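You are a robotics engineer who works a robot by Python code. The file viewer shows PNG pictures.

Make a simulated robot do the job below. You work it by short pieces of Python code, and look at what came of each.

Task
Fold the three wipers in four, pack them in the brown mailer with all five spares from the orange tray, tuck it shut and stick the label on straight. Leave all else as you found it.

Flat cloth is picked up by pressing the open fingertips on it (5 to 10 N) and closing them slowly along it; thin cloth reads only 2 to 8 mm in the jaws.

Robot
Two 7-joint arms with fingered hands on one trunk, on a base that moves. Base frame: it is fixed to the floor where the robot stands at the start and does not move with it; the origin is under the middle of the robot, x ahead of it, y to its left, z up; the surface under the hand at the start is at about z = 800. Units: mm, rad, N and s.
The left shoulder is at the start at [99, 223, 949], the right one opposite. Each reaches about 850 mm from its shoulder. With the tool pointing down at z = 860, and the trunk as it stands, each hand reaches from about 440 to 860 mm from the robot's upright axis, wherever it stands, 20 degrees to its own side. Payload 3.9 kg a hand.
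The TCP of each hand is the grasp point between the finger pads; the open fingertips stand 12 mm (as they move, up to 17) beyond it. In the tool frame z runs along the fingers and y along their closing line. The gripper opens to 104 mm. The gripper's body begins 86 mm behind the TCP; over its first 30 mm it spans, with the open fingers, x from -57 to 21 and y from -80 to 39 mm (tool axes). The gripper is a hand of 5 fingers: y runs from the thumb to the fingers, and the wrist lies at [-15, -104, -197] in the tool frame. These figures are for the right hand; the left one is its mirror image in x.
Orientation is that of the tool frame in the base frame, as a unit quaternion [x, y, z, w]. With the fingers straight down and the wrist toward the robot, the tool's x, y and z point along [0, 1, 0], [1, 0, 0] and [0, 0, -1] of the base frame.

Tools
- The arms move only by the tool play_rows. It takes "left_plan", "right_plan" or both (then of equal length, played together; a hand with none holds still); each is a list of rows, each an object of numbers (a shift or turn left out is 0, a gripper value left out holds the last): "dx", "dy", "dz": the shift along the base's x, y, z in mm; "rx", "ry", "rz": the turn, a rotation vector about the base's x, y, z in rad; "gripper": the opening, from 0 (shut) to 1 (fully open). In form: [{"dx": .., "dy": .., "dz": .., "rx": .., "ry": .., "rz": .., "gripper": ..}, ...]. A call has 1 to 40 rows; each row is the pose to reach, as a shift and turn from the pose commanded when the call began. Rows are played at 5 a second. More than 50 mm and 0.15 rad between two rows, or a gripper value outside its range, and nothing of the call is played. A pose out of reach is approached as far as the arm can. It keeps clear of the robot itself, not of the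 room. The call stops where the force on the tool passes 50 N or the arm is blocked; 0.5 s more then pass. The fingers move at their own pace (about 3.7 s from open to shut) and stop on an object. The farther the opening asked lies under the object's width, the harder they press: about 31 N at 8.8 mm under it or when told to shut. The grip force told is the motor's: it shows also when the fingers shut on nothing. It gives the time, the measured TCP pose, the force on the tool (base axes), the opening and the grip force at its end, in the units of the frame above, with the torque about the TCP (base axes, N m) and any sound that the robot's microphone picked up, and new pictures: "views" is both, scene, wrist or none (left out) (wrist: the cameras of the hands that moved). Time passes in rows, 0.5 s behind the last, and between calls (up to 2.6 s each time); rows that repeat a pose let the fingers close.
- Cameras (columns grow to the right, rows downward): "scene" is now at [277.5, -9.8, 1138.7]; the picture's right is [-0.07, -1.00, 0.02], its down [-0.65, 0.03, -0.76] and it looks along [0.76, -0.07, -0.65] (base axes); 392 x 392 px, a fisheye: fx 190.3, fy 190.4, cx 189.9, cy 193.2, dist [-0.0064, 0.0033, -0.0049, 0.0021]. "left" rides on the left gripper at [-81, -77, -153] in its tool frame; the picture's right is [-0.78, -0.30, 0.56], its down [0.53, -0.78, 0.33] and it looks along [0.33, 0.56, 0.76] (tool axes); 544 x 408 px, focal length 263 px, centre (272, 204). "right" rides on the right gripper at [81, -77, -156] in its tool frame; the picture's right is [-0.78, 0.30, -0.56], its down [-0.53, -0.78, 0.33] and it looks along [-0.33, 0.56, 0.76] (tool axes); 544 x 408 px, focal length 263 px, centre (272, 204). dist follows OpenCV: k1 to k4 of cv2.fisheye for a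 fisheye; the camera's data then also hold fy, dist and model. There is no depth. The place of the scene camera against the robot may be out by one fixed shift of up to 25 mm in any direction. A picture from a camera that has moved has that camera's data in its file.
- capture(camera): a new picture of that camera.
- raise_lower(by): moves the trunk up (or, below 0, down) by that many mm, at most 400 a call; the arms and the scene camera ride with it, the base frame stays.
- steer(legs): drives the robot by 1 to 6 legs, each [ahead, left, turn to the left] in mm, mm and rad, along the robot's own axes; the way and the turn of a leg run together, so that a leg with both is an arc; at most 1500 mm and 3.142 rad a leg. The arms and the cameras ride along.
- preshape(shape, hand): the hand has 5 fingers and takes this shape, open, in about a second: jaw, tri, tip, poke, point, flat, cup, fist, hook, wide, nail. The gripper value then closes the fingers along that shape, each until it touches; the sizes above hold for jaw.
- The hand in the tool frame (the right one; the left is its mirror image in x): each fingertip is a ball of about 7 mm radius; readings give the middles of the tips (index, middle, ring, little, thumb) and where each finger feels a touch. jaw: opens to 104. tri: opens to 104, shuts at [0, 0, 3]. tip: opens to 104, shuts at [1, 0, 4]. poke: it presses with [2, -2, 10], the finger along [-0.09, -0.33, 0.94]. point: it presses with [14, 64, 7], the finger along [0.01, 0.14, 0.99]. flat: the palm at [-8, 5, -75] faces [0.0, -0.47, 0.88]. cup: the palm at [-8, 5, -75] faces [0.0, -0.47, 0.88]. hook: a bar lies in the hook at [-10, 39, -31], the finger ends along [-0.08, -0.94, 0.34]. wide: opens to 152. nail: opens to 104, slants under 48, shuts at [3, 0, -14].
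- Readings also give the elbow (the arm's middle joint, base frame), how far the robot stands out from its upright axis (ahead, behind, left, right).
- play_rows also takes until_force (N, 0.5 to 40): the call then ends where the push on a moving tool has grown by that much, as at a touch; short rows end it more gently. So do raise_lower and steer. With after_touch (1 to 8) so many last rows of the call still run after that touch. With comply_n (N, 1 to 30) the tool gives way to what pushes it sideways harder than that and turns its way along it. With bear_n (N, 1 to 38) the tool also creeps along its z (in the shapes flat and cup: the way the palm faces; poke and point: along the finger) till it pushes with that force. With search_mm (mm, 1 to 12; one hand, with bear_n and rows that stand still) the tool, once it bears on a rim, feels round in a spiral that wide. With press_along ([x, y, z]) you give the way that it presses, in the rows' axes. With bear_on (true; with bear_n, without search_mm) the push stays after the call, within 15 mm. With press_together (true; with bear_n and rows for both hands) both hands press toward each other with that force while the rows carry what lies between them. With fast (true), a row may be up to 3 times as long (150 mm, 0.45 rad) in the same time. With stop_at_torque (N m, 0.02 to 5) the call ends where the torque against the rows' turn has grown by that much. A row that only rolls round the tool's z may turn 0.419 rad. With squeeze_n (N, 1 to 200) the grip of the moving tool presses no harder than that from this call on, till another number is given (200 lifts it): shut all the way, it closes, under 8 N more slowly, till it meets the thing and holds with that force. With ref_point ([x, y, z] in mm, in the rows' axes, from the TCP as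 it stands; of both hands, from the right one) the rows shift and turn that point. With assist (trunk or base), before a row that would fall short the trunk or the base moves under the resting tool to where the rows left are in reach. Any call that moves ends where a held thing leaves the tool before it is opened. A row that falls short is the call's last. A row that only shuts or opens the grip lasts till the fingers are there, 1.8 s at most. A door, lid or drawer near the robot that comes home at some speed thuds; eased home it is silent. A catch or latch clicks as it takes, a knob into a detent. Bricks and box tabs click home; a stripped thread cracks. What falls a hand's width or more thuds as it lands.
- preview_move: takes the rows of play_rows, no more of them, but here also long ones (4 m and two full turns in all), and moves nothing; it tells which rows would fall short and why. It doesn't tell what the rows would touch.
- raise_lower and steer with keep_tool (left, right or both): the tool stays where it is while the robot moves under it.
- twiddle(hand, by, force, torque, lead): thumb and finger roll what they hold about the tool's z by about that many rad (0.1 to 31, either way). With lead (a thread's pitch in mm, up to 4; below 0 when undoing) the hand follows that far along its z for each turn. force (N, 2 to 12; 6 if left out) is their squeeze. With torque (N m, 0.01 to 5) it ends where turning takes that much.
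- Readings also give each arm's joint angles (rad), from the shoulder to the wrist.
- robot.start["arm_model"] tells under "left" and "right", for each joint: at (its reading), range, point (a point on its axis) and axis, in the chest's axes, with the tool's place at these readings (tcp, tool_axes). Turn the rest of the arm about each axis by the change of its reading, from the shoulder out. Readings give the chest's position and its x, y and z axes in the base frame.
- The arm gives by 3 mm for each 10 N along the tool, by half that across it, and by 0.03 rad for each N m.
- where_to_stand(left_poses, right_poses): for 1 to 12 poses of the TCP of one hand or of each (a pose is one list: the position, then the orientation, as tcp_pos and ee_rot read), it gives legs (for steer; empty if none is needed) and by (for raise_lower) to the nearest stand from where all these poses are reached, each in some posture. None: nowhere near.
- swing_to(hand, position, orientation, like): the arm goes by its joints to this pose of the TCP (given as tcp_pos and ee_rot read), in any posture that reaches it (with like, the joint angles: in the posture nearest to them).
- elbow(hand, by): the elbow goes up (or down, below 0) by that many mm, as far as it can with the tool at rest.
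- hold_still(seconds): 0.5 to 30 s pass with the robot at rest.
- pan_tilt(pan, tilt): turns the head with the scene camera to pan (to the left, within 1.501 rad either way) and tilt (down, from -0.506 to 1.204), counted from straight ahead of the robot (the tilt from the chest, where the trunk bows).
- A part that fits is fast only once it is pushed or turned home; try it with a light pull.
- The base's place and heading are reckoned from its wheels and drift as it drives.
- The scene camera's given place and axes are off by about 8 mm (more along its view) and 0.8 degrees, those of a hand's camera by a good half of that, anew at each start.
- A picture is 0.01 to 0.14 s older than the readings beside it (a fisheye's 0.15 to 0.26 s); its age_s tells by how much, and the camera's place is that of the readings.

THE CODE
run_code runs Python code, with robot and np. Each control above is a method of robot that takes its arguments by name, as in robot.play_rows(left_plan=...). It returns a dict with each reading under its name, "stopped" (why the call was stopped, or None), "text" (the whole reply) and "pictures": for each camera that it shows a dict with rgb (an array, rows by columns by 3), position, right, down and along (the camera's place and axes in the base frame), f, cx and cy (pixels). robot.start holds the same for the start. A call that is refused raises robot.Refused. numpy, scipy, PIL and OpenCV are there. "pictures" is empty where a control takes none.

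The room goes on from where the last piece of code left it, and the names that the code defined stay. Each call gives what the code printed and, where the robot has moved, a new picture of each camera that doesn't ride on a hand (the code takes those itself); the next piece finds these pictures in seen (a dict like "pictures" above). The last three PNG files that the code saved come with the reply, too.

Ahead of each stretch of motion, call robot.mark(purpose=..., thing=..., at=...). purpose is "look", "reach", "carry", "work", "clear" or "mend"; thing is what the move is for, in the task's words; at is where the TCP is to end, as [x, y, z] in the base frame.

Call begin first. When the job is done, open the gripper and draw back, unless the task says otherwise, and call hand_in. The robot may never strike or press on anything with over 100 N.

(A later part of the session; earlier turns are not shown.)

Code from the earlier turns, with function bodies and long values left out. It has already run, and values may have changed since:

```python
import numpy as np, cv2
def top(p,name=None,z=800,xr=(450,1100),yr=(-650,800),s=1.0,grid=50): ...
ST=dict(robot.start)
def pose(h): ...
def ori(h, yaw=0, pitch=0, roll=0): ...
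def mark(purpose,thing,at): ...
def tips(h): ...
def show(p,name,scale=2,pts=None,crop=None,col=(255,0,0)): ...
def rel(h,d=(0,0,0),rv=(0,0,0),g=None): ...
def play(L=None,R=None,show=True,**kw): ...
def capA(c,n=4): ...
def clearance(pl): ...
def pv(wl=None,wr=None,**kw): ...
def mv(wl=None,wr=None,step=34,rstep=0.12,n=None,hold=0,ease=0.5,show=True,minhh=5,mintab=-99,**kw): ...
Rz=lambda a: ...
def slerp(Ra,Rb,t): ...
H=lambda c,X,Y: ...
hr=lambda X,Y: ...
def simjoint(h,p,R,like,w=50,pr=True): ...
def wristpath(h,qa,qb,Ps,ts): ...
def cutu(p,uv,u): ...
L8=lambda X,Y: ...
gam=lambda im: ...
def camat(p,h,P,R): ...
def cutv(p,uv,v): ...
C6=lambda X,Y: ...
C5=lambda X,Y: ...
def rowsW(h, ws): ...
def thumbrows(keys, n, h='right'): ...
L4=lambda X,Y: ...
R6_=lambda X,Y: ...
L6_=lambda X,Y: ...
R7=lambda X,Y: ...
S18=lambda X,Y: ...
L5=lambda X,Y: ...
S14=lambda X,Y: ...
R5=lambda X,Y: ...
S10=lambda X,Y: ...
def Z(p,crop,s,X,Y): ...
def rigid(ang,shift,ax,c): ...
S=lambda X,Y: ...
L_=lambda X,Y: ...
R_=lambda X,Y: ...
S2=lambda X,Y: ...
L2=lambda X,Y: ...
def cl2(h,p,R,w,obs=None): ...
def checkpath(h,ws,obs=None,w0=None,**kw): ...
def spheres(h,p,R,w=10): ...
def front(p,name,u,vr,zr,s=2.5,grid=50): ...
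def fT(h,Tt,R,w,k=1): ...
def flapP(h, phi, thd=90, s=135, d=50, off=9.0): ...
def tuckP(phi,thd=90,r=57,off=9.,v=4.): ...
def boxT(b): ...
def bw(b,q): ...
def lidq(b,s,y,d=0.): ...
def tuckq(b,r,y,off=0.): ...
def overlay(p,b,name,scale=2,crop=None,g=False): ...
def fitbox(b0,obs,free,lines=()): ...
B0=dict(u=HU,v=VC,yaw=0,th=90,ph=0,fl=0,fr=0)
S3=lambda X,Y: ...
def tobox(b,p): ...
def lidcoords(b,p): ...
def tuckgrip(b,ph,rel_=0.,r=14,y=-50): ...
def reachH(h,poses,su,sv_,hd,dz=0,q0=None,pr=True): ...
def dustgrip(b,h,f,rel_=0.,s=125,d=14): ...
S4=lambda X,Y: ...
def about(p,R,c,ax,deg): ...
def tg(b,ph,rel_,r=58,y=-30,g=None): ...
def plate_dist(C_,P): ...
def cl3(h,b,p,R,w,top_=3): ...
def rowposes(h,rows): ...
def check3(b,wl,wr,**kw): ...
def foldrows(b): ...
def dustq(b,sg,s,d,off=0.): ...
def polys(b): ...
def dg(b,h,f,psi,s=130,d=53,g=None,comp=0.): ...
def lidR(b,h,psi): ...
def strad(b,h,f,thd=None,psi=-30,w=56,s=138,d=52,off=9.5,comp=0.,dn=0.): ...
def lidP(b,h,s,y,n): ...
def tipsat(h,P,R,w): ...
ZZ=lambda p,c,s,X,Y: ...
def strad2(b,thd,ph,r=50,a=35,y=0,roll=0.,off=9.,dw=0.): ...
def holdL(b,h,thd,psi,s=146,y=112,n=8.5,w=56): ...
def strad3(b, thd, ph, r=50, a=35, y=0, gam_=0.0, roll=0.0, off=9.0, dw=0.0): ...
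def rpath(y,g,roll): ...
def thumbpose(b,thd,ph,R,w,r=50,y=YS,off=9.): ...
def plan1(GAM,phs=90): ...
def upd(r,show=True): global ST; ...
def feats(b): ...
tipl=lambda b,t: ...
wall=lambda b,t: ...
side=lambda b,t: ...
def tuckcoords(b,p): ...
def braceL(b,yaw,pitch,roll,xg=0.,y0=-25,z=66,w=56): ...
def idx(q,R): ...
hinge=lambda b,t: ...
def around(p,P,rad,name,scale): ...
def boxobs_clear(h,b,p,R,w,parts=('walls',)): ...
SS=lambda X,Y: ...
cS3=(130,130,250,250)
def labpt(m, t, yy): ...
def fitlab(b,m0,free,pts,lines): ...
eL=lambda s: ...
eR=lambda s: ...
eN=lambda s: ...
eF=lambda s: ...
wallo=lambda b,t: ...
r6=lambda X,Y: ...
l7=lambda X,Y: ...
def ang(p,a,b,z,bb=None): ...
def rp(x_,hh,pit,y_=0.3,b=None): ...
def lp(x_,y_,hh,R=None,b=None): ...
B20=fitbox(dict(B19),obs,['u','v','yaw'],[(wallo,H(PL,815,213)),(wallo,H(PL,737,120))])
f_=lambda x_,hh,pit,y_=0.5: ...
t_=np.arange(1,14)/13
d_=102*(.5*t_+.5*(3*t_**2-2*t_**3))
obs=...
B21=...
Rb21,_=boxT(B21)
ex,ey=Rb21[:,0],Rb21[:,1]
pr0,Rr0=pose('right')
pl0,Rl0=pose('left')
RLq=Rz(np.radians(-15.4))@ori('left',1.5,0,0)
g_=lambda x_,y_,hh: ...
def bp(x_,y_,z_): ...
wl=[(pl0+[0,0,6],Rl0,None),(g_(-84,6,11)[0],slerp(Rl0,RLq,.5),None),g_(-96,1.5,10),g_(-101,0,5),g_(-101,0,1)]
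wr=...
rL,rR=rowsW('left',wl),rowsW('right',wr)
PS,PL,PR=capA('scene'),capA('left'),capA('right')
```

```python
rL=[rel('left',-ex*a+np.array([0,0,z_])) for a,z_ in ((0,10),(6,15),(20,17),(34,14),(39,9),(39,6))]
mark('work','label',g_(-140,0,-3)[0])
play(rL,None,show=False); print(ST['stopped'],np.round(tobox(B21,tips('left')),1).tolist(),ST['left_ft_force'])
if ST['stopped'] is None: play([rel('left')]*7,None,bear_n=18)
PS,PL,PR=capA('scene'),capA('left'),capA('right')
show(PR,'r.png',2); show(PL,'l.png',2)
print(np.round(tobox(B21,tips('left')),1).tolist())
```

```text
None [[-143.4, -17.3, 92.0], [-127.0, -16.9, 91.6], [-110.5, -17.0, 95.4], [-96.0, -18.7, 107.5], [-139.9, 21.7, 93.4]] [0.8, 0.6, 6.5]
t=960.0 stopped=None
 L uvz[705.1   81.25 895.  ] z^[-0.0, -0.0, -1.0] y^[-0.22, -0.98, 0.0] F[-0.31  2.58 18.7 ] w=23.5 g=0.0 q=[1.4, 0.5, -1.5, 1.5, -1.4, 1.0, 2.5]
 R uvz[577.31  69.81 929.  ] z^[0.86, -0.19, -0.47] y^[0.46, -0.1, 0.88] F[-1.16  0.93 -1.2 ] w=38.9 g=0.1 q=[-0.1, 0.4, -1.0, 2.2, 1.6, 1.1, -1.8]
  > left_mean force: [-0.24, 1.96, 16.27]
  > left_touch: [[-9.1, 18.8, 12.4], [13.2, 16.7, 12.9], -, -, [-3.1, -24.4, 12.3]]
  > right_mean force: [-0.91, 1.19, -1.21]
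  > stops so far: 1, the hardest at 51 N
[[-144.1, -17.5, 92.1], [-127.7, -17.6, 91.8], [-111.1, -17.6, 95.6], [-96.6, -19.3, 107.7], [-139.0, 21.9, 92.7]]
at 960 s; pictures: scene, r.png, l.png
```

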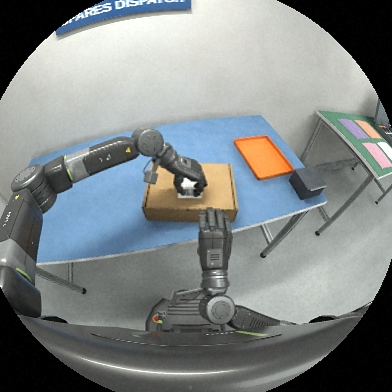

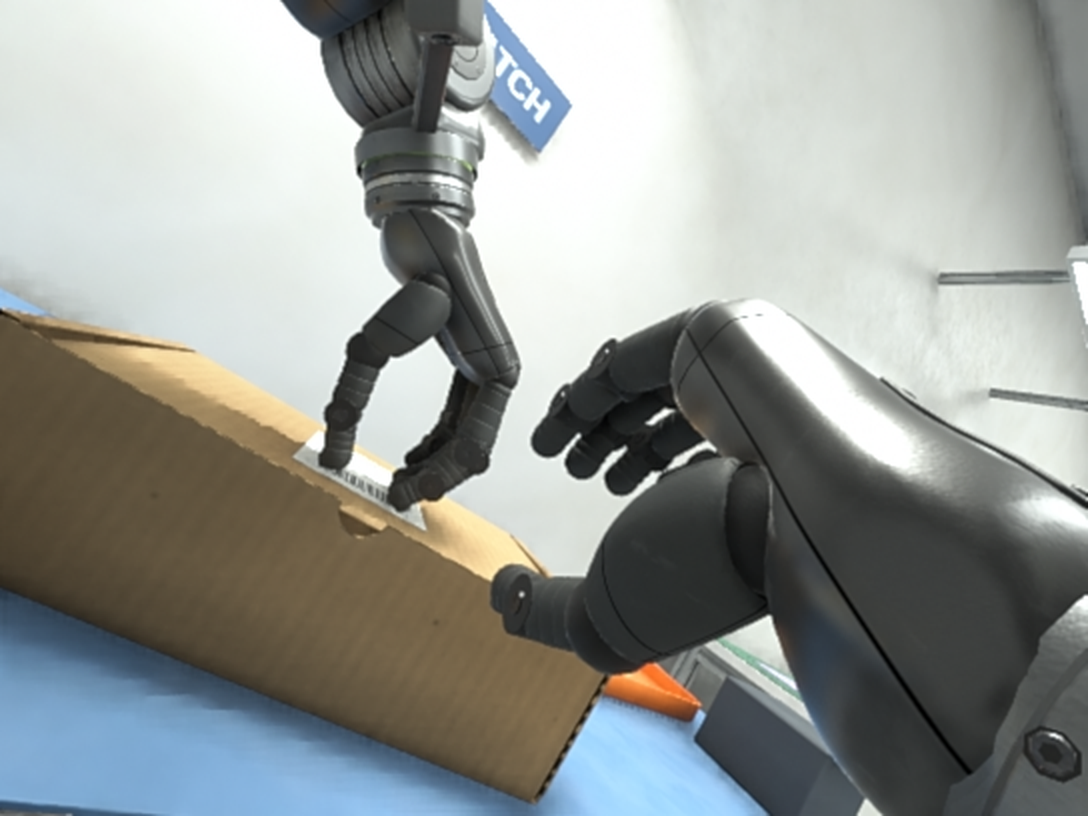

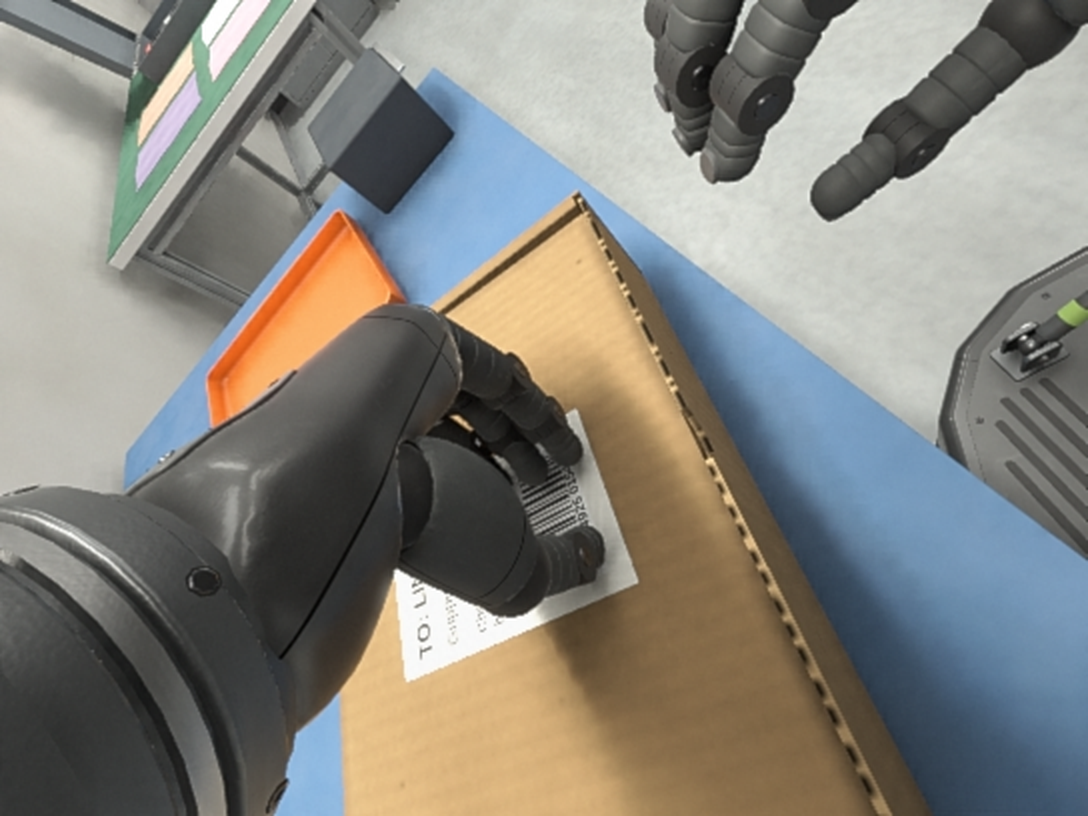

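```python
pr0,Rr0=pose('right'); pl0,Rl0=pose('left')
RLe=Rz(np.radians(-15.4))@ori('left',1.2,0.3,0); RRe=Rz(np.radians(-15.4))@ori('right',0.15,1.0,0)
wl=[(pl0+[0,0,30],Rl0),(pl0+ey*60+[0,0,85],slerp(Rl0,RLe,.3),104),(bp(-160,265,1020),RLe,104)]
wr=[(pr0-ey*10+[0,0,4],Rr0,104),(pr0-ey*55-ex*4+[0,0,22],slerp(Rr0,RRe,.4),104),(bp(-290,-190,985),RRe,104)]
check3(B21,wl,wr,step=26); pv(wl,wr,step=26)
mark('clear','mailer',wl[-1][0])
mv(wl,wr,step=26,squeeze_n=200)
PS,PL,PR=capA('scene'),capA('left'),capA('right')
show(PR,'r.png',2); show(PL,'l.png',2); show(PS,'s.png',5,crop=(120,110,340,260))
```

```text
left [('lid', 10), ('lid', 26), ('lid', 43), ('lid', 60), ('lid', 72), ('lid', 80), ('left', 88), ('left', 98), ('left', 113), ('lid', 127), ('lid', 132), ('left', 138), ('left', 144), ('left', 150)]
right [('table', 70), ('table', 73), ('front', 78), ('front', 80), ('front', 83), ('front', 86), ('front', 90), ('front', 95), ('front', 100), ('front', 105), ('front', 111), ('front', 118), ('front', 123), ('front', 127)]
14 rows: right hand would fall short: row 9, 10, 11, 12, 13, 14 (row 9: joint 4 at its end (1 is at the shoulder); short by 13.0 mm and 0.017 rad; the last pose is in reach with the trunk moved by 50.0 mm; with assist the robot looks for a place from which the rows are in reach) || hand-hand (64, 0, 7, 12)  table (np.float64(74.0), 0, 'right', 16)
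Traceback (most recent call last):
  File "code419", line 7, in <module>
    mv(wl,wr,step=26,squeeze_n=200)
    ~~^^^^^^^^^^^^^^^^^^^^^^^^^^^^^
  File "code44", line 6, in mv
    raise RuntimeError(f'{N} rows; '+' | '.join(l for l in t.split('\n') if 'fingertips at' not in l)+' || '+cl)
RuntimeError: 14 rows; right hand would fall short: row 9, 10, 11, 12, 13, 14 (row 9: joint 4 at its end (1 is at the shoulder); short by 13.0 mm and 0.017 rad; the last pose is in reach with the trunk moved by 50.0 mm; with assist the robot looks for a place from which the rows are in reach) || hand-hand (64, 0, 7, 12)  table (np.float64(74.0), 0, 'right', 16)
at 960 s; pictures: scene
```

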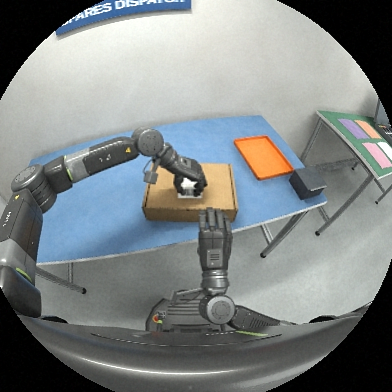

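```python
RRe=Rz(np.radians(-15.4))@ori('right',0.1,1.1,0)
wr=[(pr0-ey*12+[0,0,3],Rr0,104),(pr0-ey*75+ex*8+[0,0,14],slerp(Rr0,RRe,.4),104),(bp(-228,-250,965),RRe,104)]
check3(B21,None,wr,step=26); print(np.round(wr[-1][0]),cl3('right',B21,wr[-1][0],RRe,104,3))
mv(wl,wr,step=26,squeeze_n=200)
PS,PL,PR=capA('scene'),capA('left'),capA('right')
show(PR,'r.png',2); show(PL,'l.png',2); show(PS,'s.png',5,crop=(120,110,340,260))
```

```text
right [('table', 73), ('front', 75), ('front', 71), ('front', 67), ('front', 64), ('front', 69), ('front', 82), ('front', 96), ('front', 107)]
[ 553. -137.  965.] [('front', (107, 16)), ('right', (107, 16)), ('lid', (119, 16))]
14 rows hand-hand (65, 0, 7, 12)  table (np.float64(73.8), 0, 'right', 16)
t=964.1 stopped=None
 L uvz[ 755.29  341.39 1009.1 ] z^[0.02, -0.29, -0.96] y^[0.1, -0.95, 0.29] F[-0.64  0.2  -0.2 ] w=95.5 g=0.0 q=[1.2, 1.2, -1.2, 1.7, -0.9, 1.0, 2.1]
 R uvz[ 554.68 -137.74  963.9 ] z^[0.88, -0.15, -0.45] y^[0.45, -0.08, 0.89] F[-0.91  1.27 -1.2 ] w=97.9 g=0.0 q=[-0.3, 1.2, -0.6, 2.4, 1.8, 1.1, -1.2]
  > stops so far: 1, the hardest at 51 N
at 965 s; pictures: scene, r.png, l.png, s.png
```

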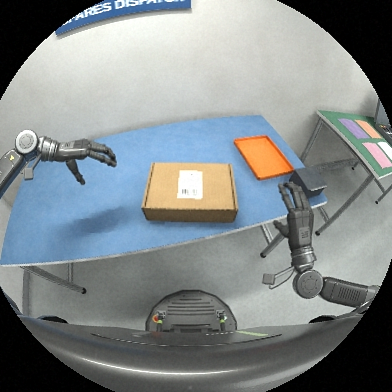

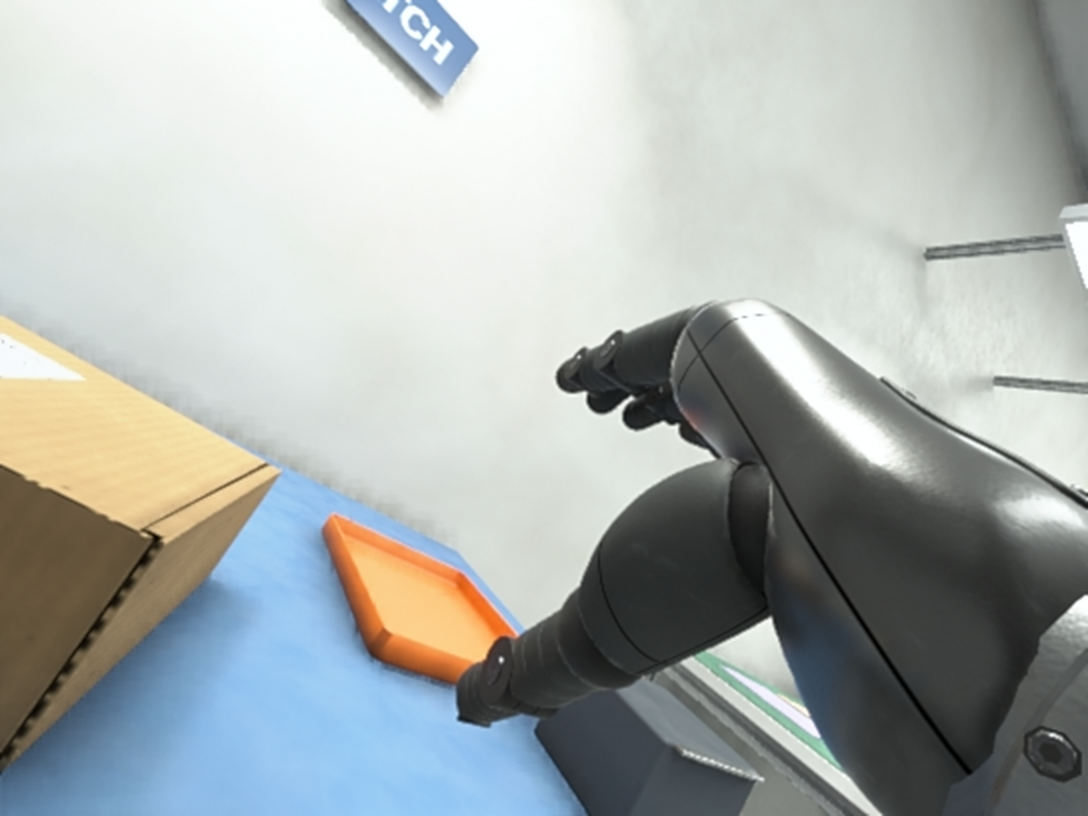

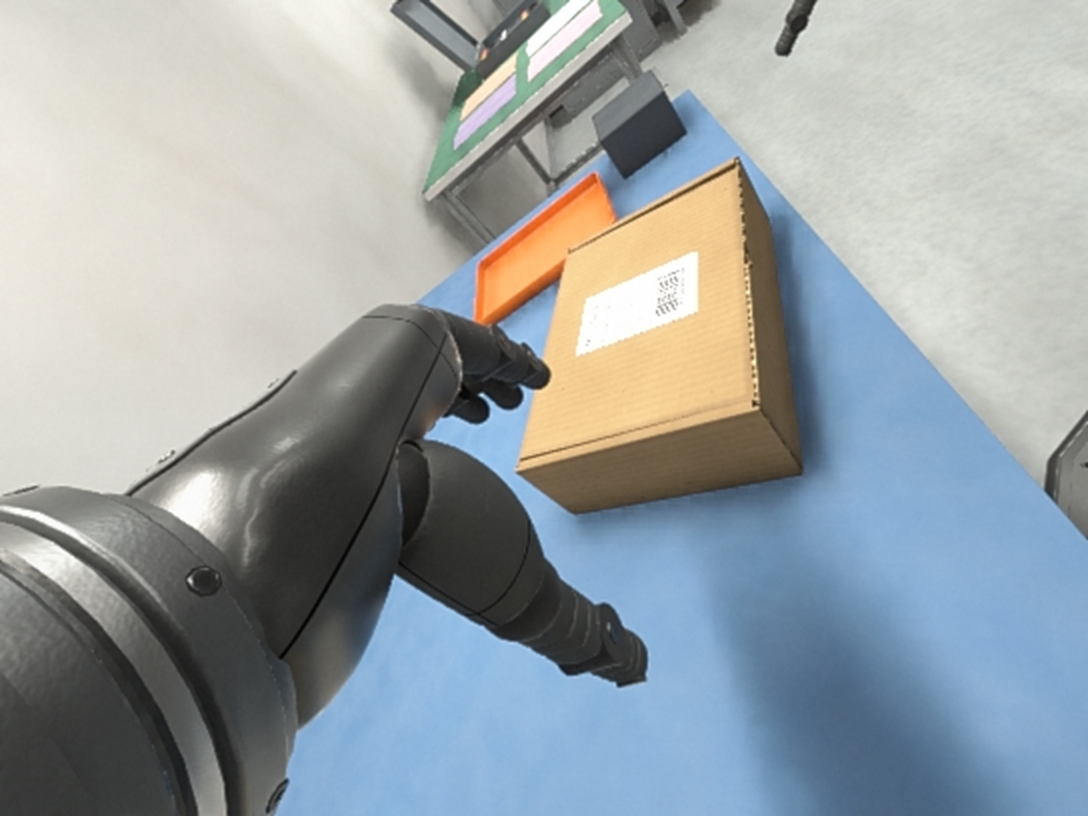

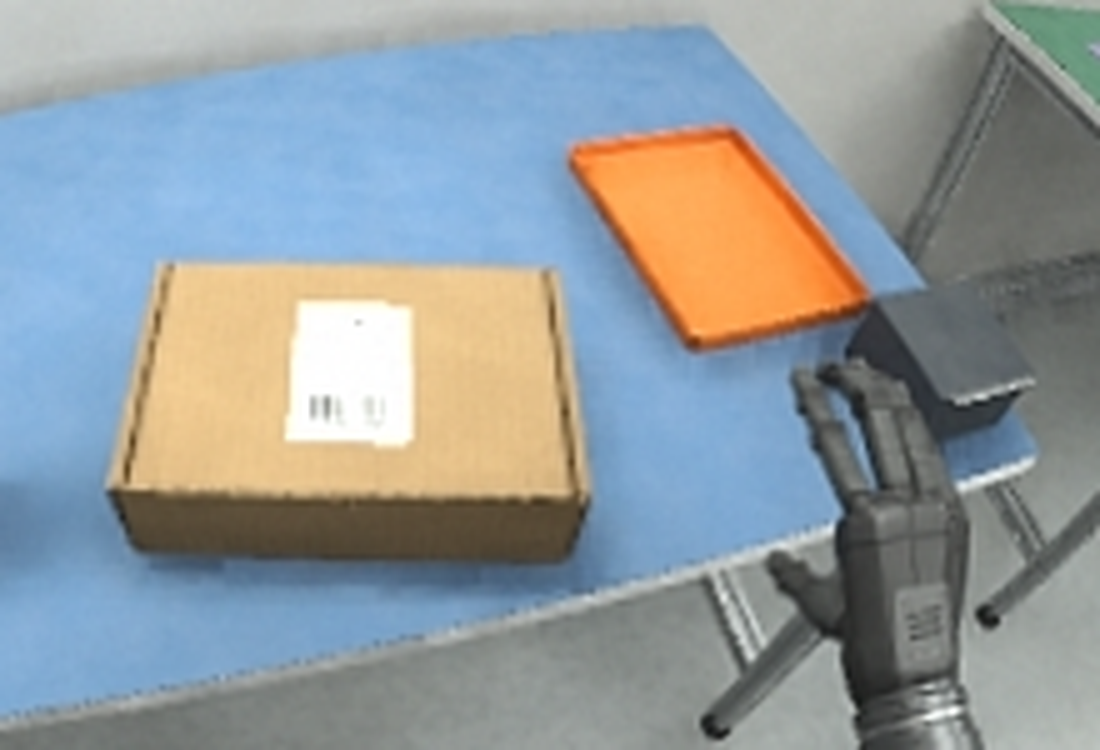

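```python
PS,PL,PR=capA('scene'),capA('left'),capA('right')
obs=[('rimFL',H(PL,759,409)),('rimFR',H(PL,738,157)),('rimBL',H(PL,516,470)),('rimBR',H(PL,568,250)),('botFL',H(PL,802,474)),('botBL',H(PL,575,514))]
B22=fitbox(dict(B21),obs,['u','v','yaw']); print('centre',np.round(bw(B22,[-98,0,0]),1),'start',np.round(bw(B0,[-98,0,0]),1))
for nm,a,b,z in (('label near',(697,251),(697,312),883),('label far',(586,299),(576,356),885),('label left',(576,356),(697,312),884),('label right',(586,299),(697,251),884),('box left',(516,470),(759,409),885.5),('box front',(738,157),(759,409),885.5)):
    print(nm,ang(PL,a,b,z,B22))
show(PL,'l.png',6,crop=(245,65,415,270)); show(PR,'r.png',6,crop=(0,145,160,300)); top(PL,'s.png',884.5,(580,900),(-130,270),2.5,50)
print(ST['left_grip_width'],ST['right_grip_width'])
```

```text
{'u': 840.2, 'v': 39.8, 'yaw': -15.3, 'th': 0.0, 'ph': 90.0, 'fl': 88.0, 'fr': 88.0, 'dz': -1.1, 'TD': 76.1, 'L': 195.1}
[-0.9, -0.6, -0.7, -1.7, -0.4, 0.4, 0.1, -1.6, 1.1, 0.5, -0.2, 0.9]
centre [745.7  65.6 799.1] start [756.5  69.3 800.2]
label near ([-156.3, -35.3], [-156.5, 41.9], 0.1)
label far ([-39.3, -37.9], [-40.1, 39.7], 0.6)
label left ([-39.2, 38.5], [-157.0, 43.1], -2.2)
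label right ([-38.4, -39.5], [-156.8, -33.8], -2.7)
box left ([2.9, 150.9], [-198.2, 152.8], -0.5)
box front ([-198.3, -145.8], [-198.2, 152.8], -0.0)
95.5 97.9
at 969 s; pictures: l.png, r.png, s.png
```

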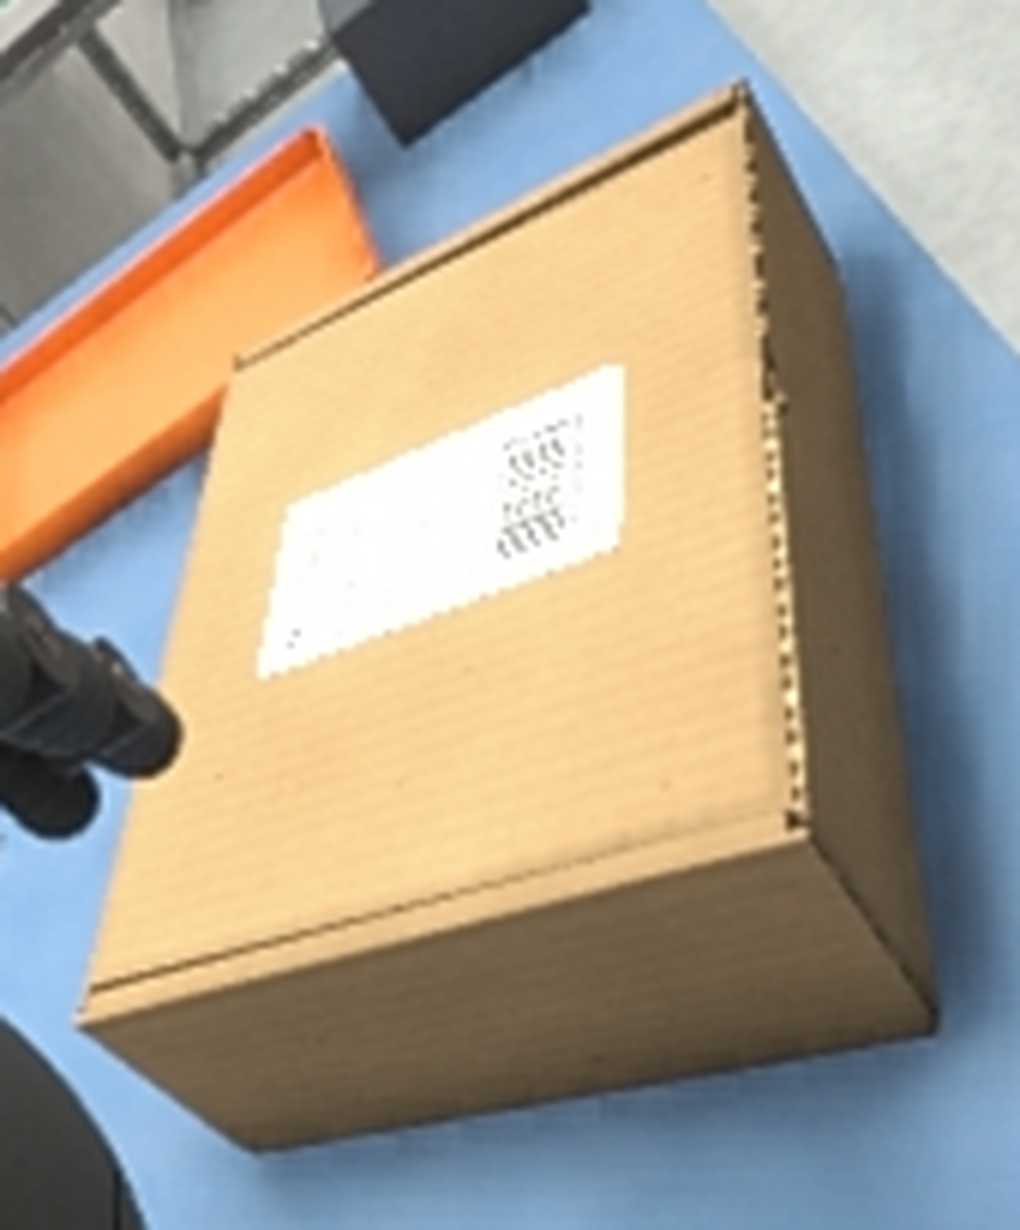

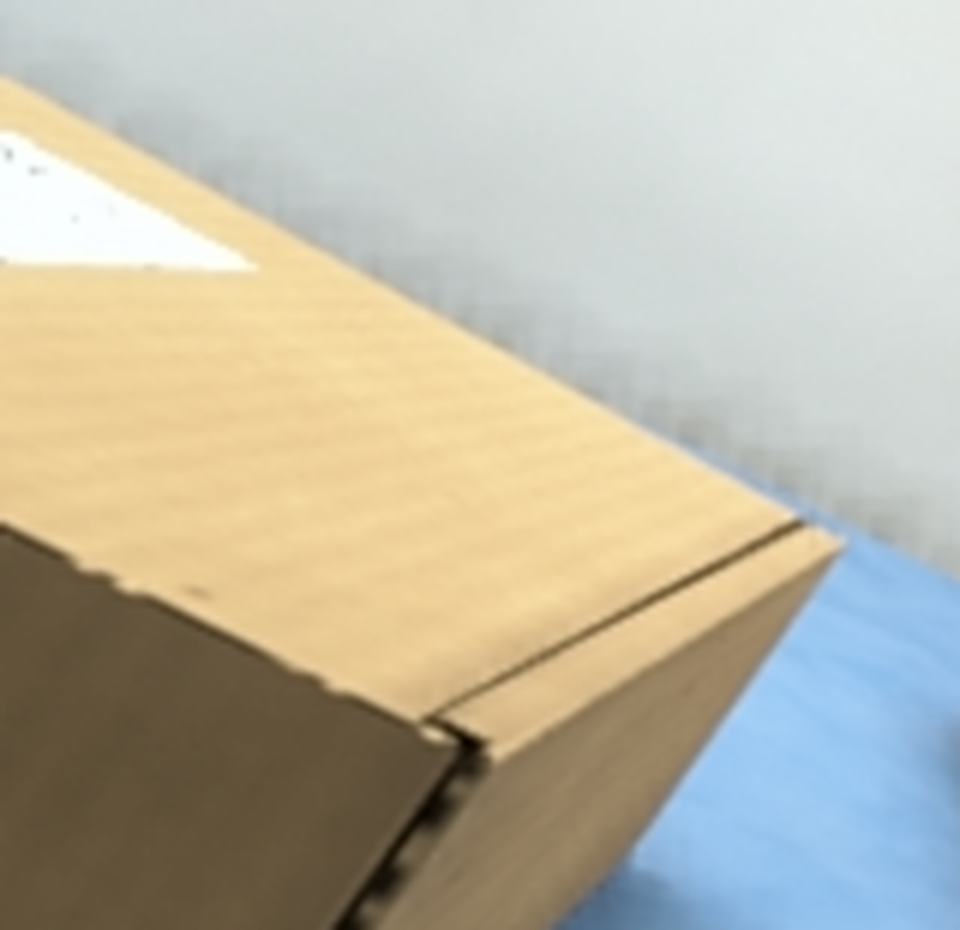

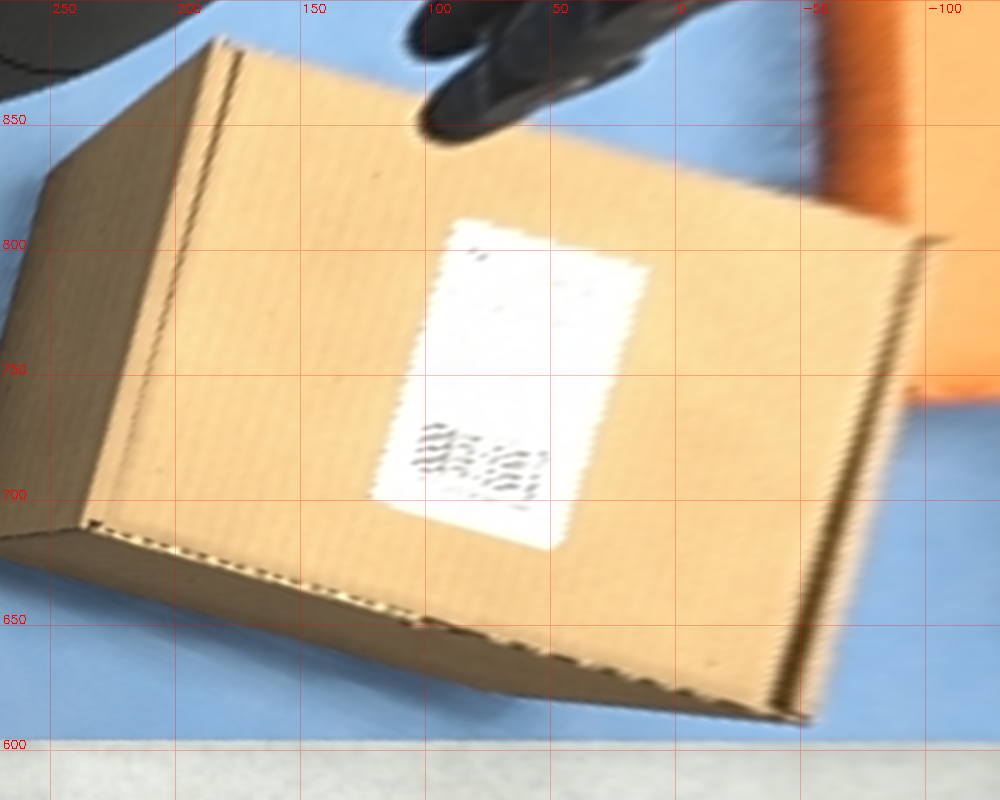

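Request:
hand_in()

```text
Handed in.
```

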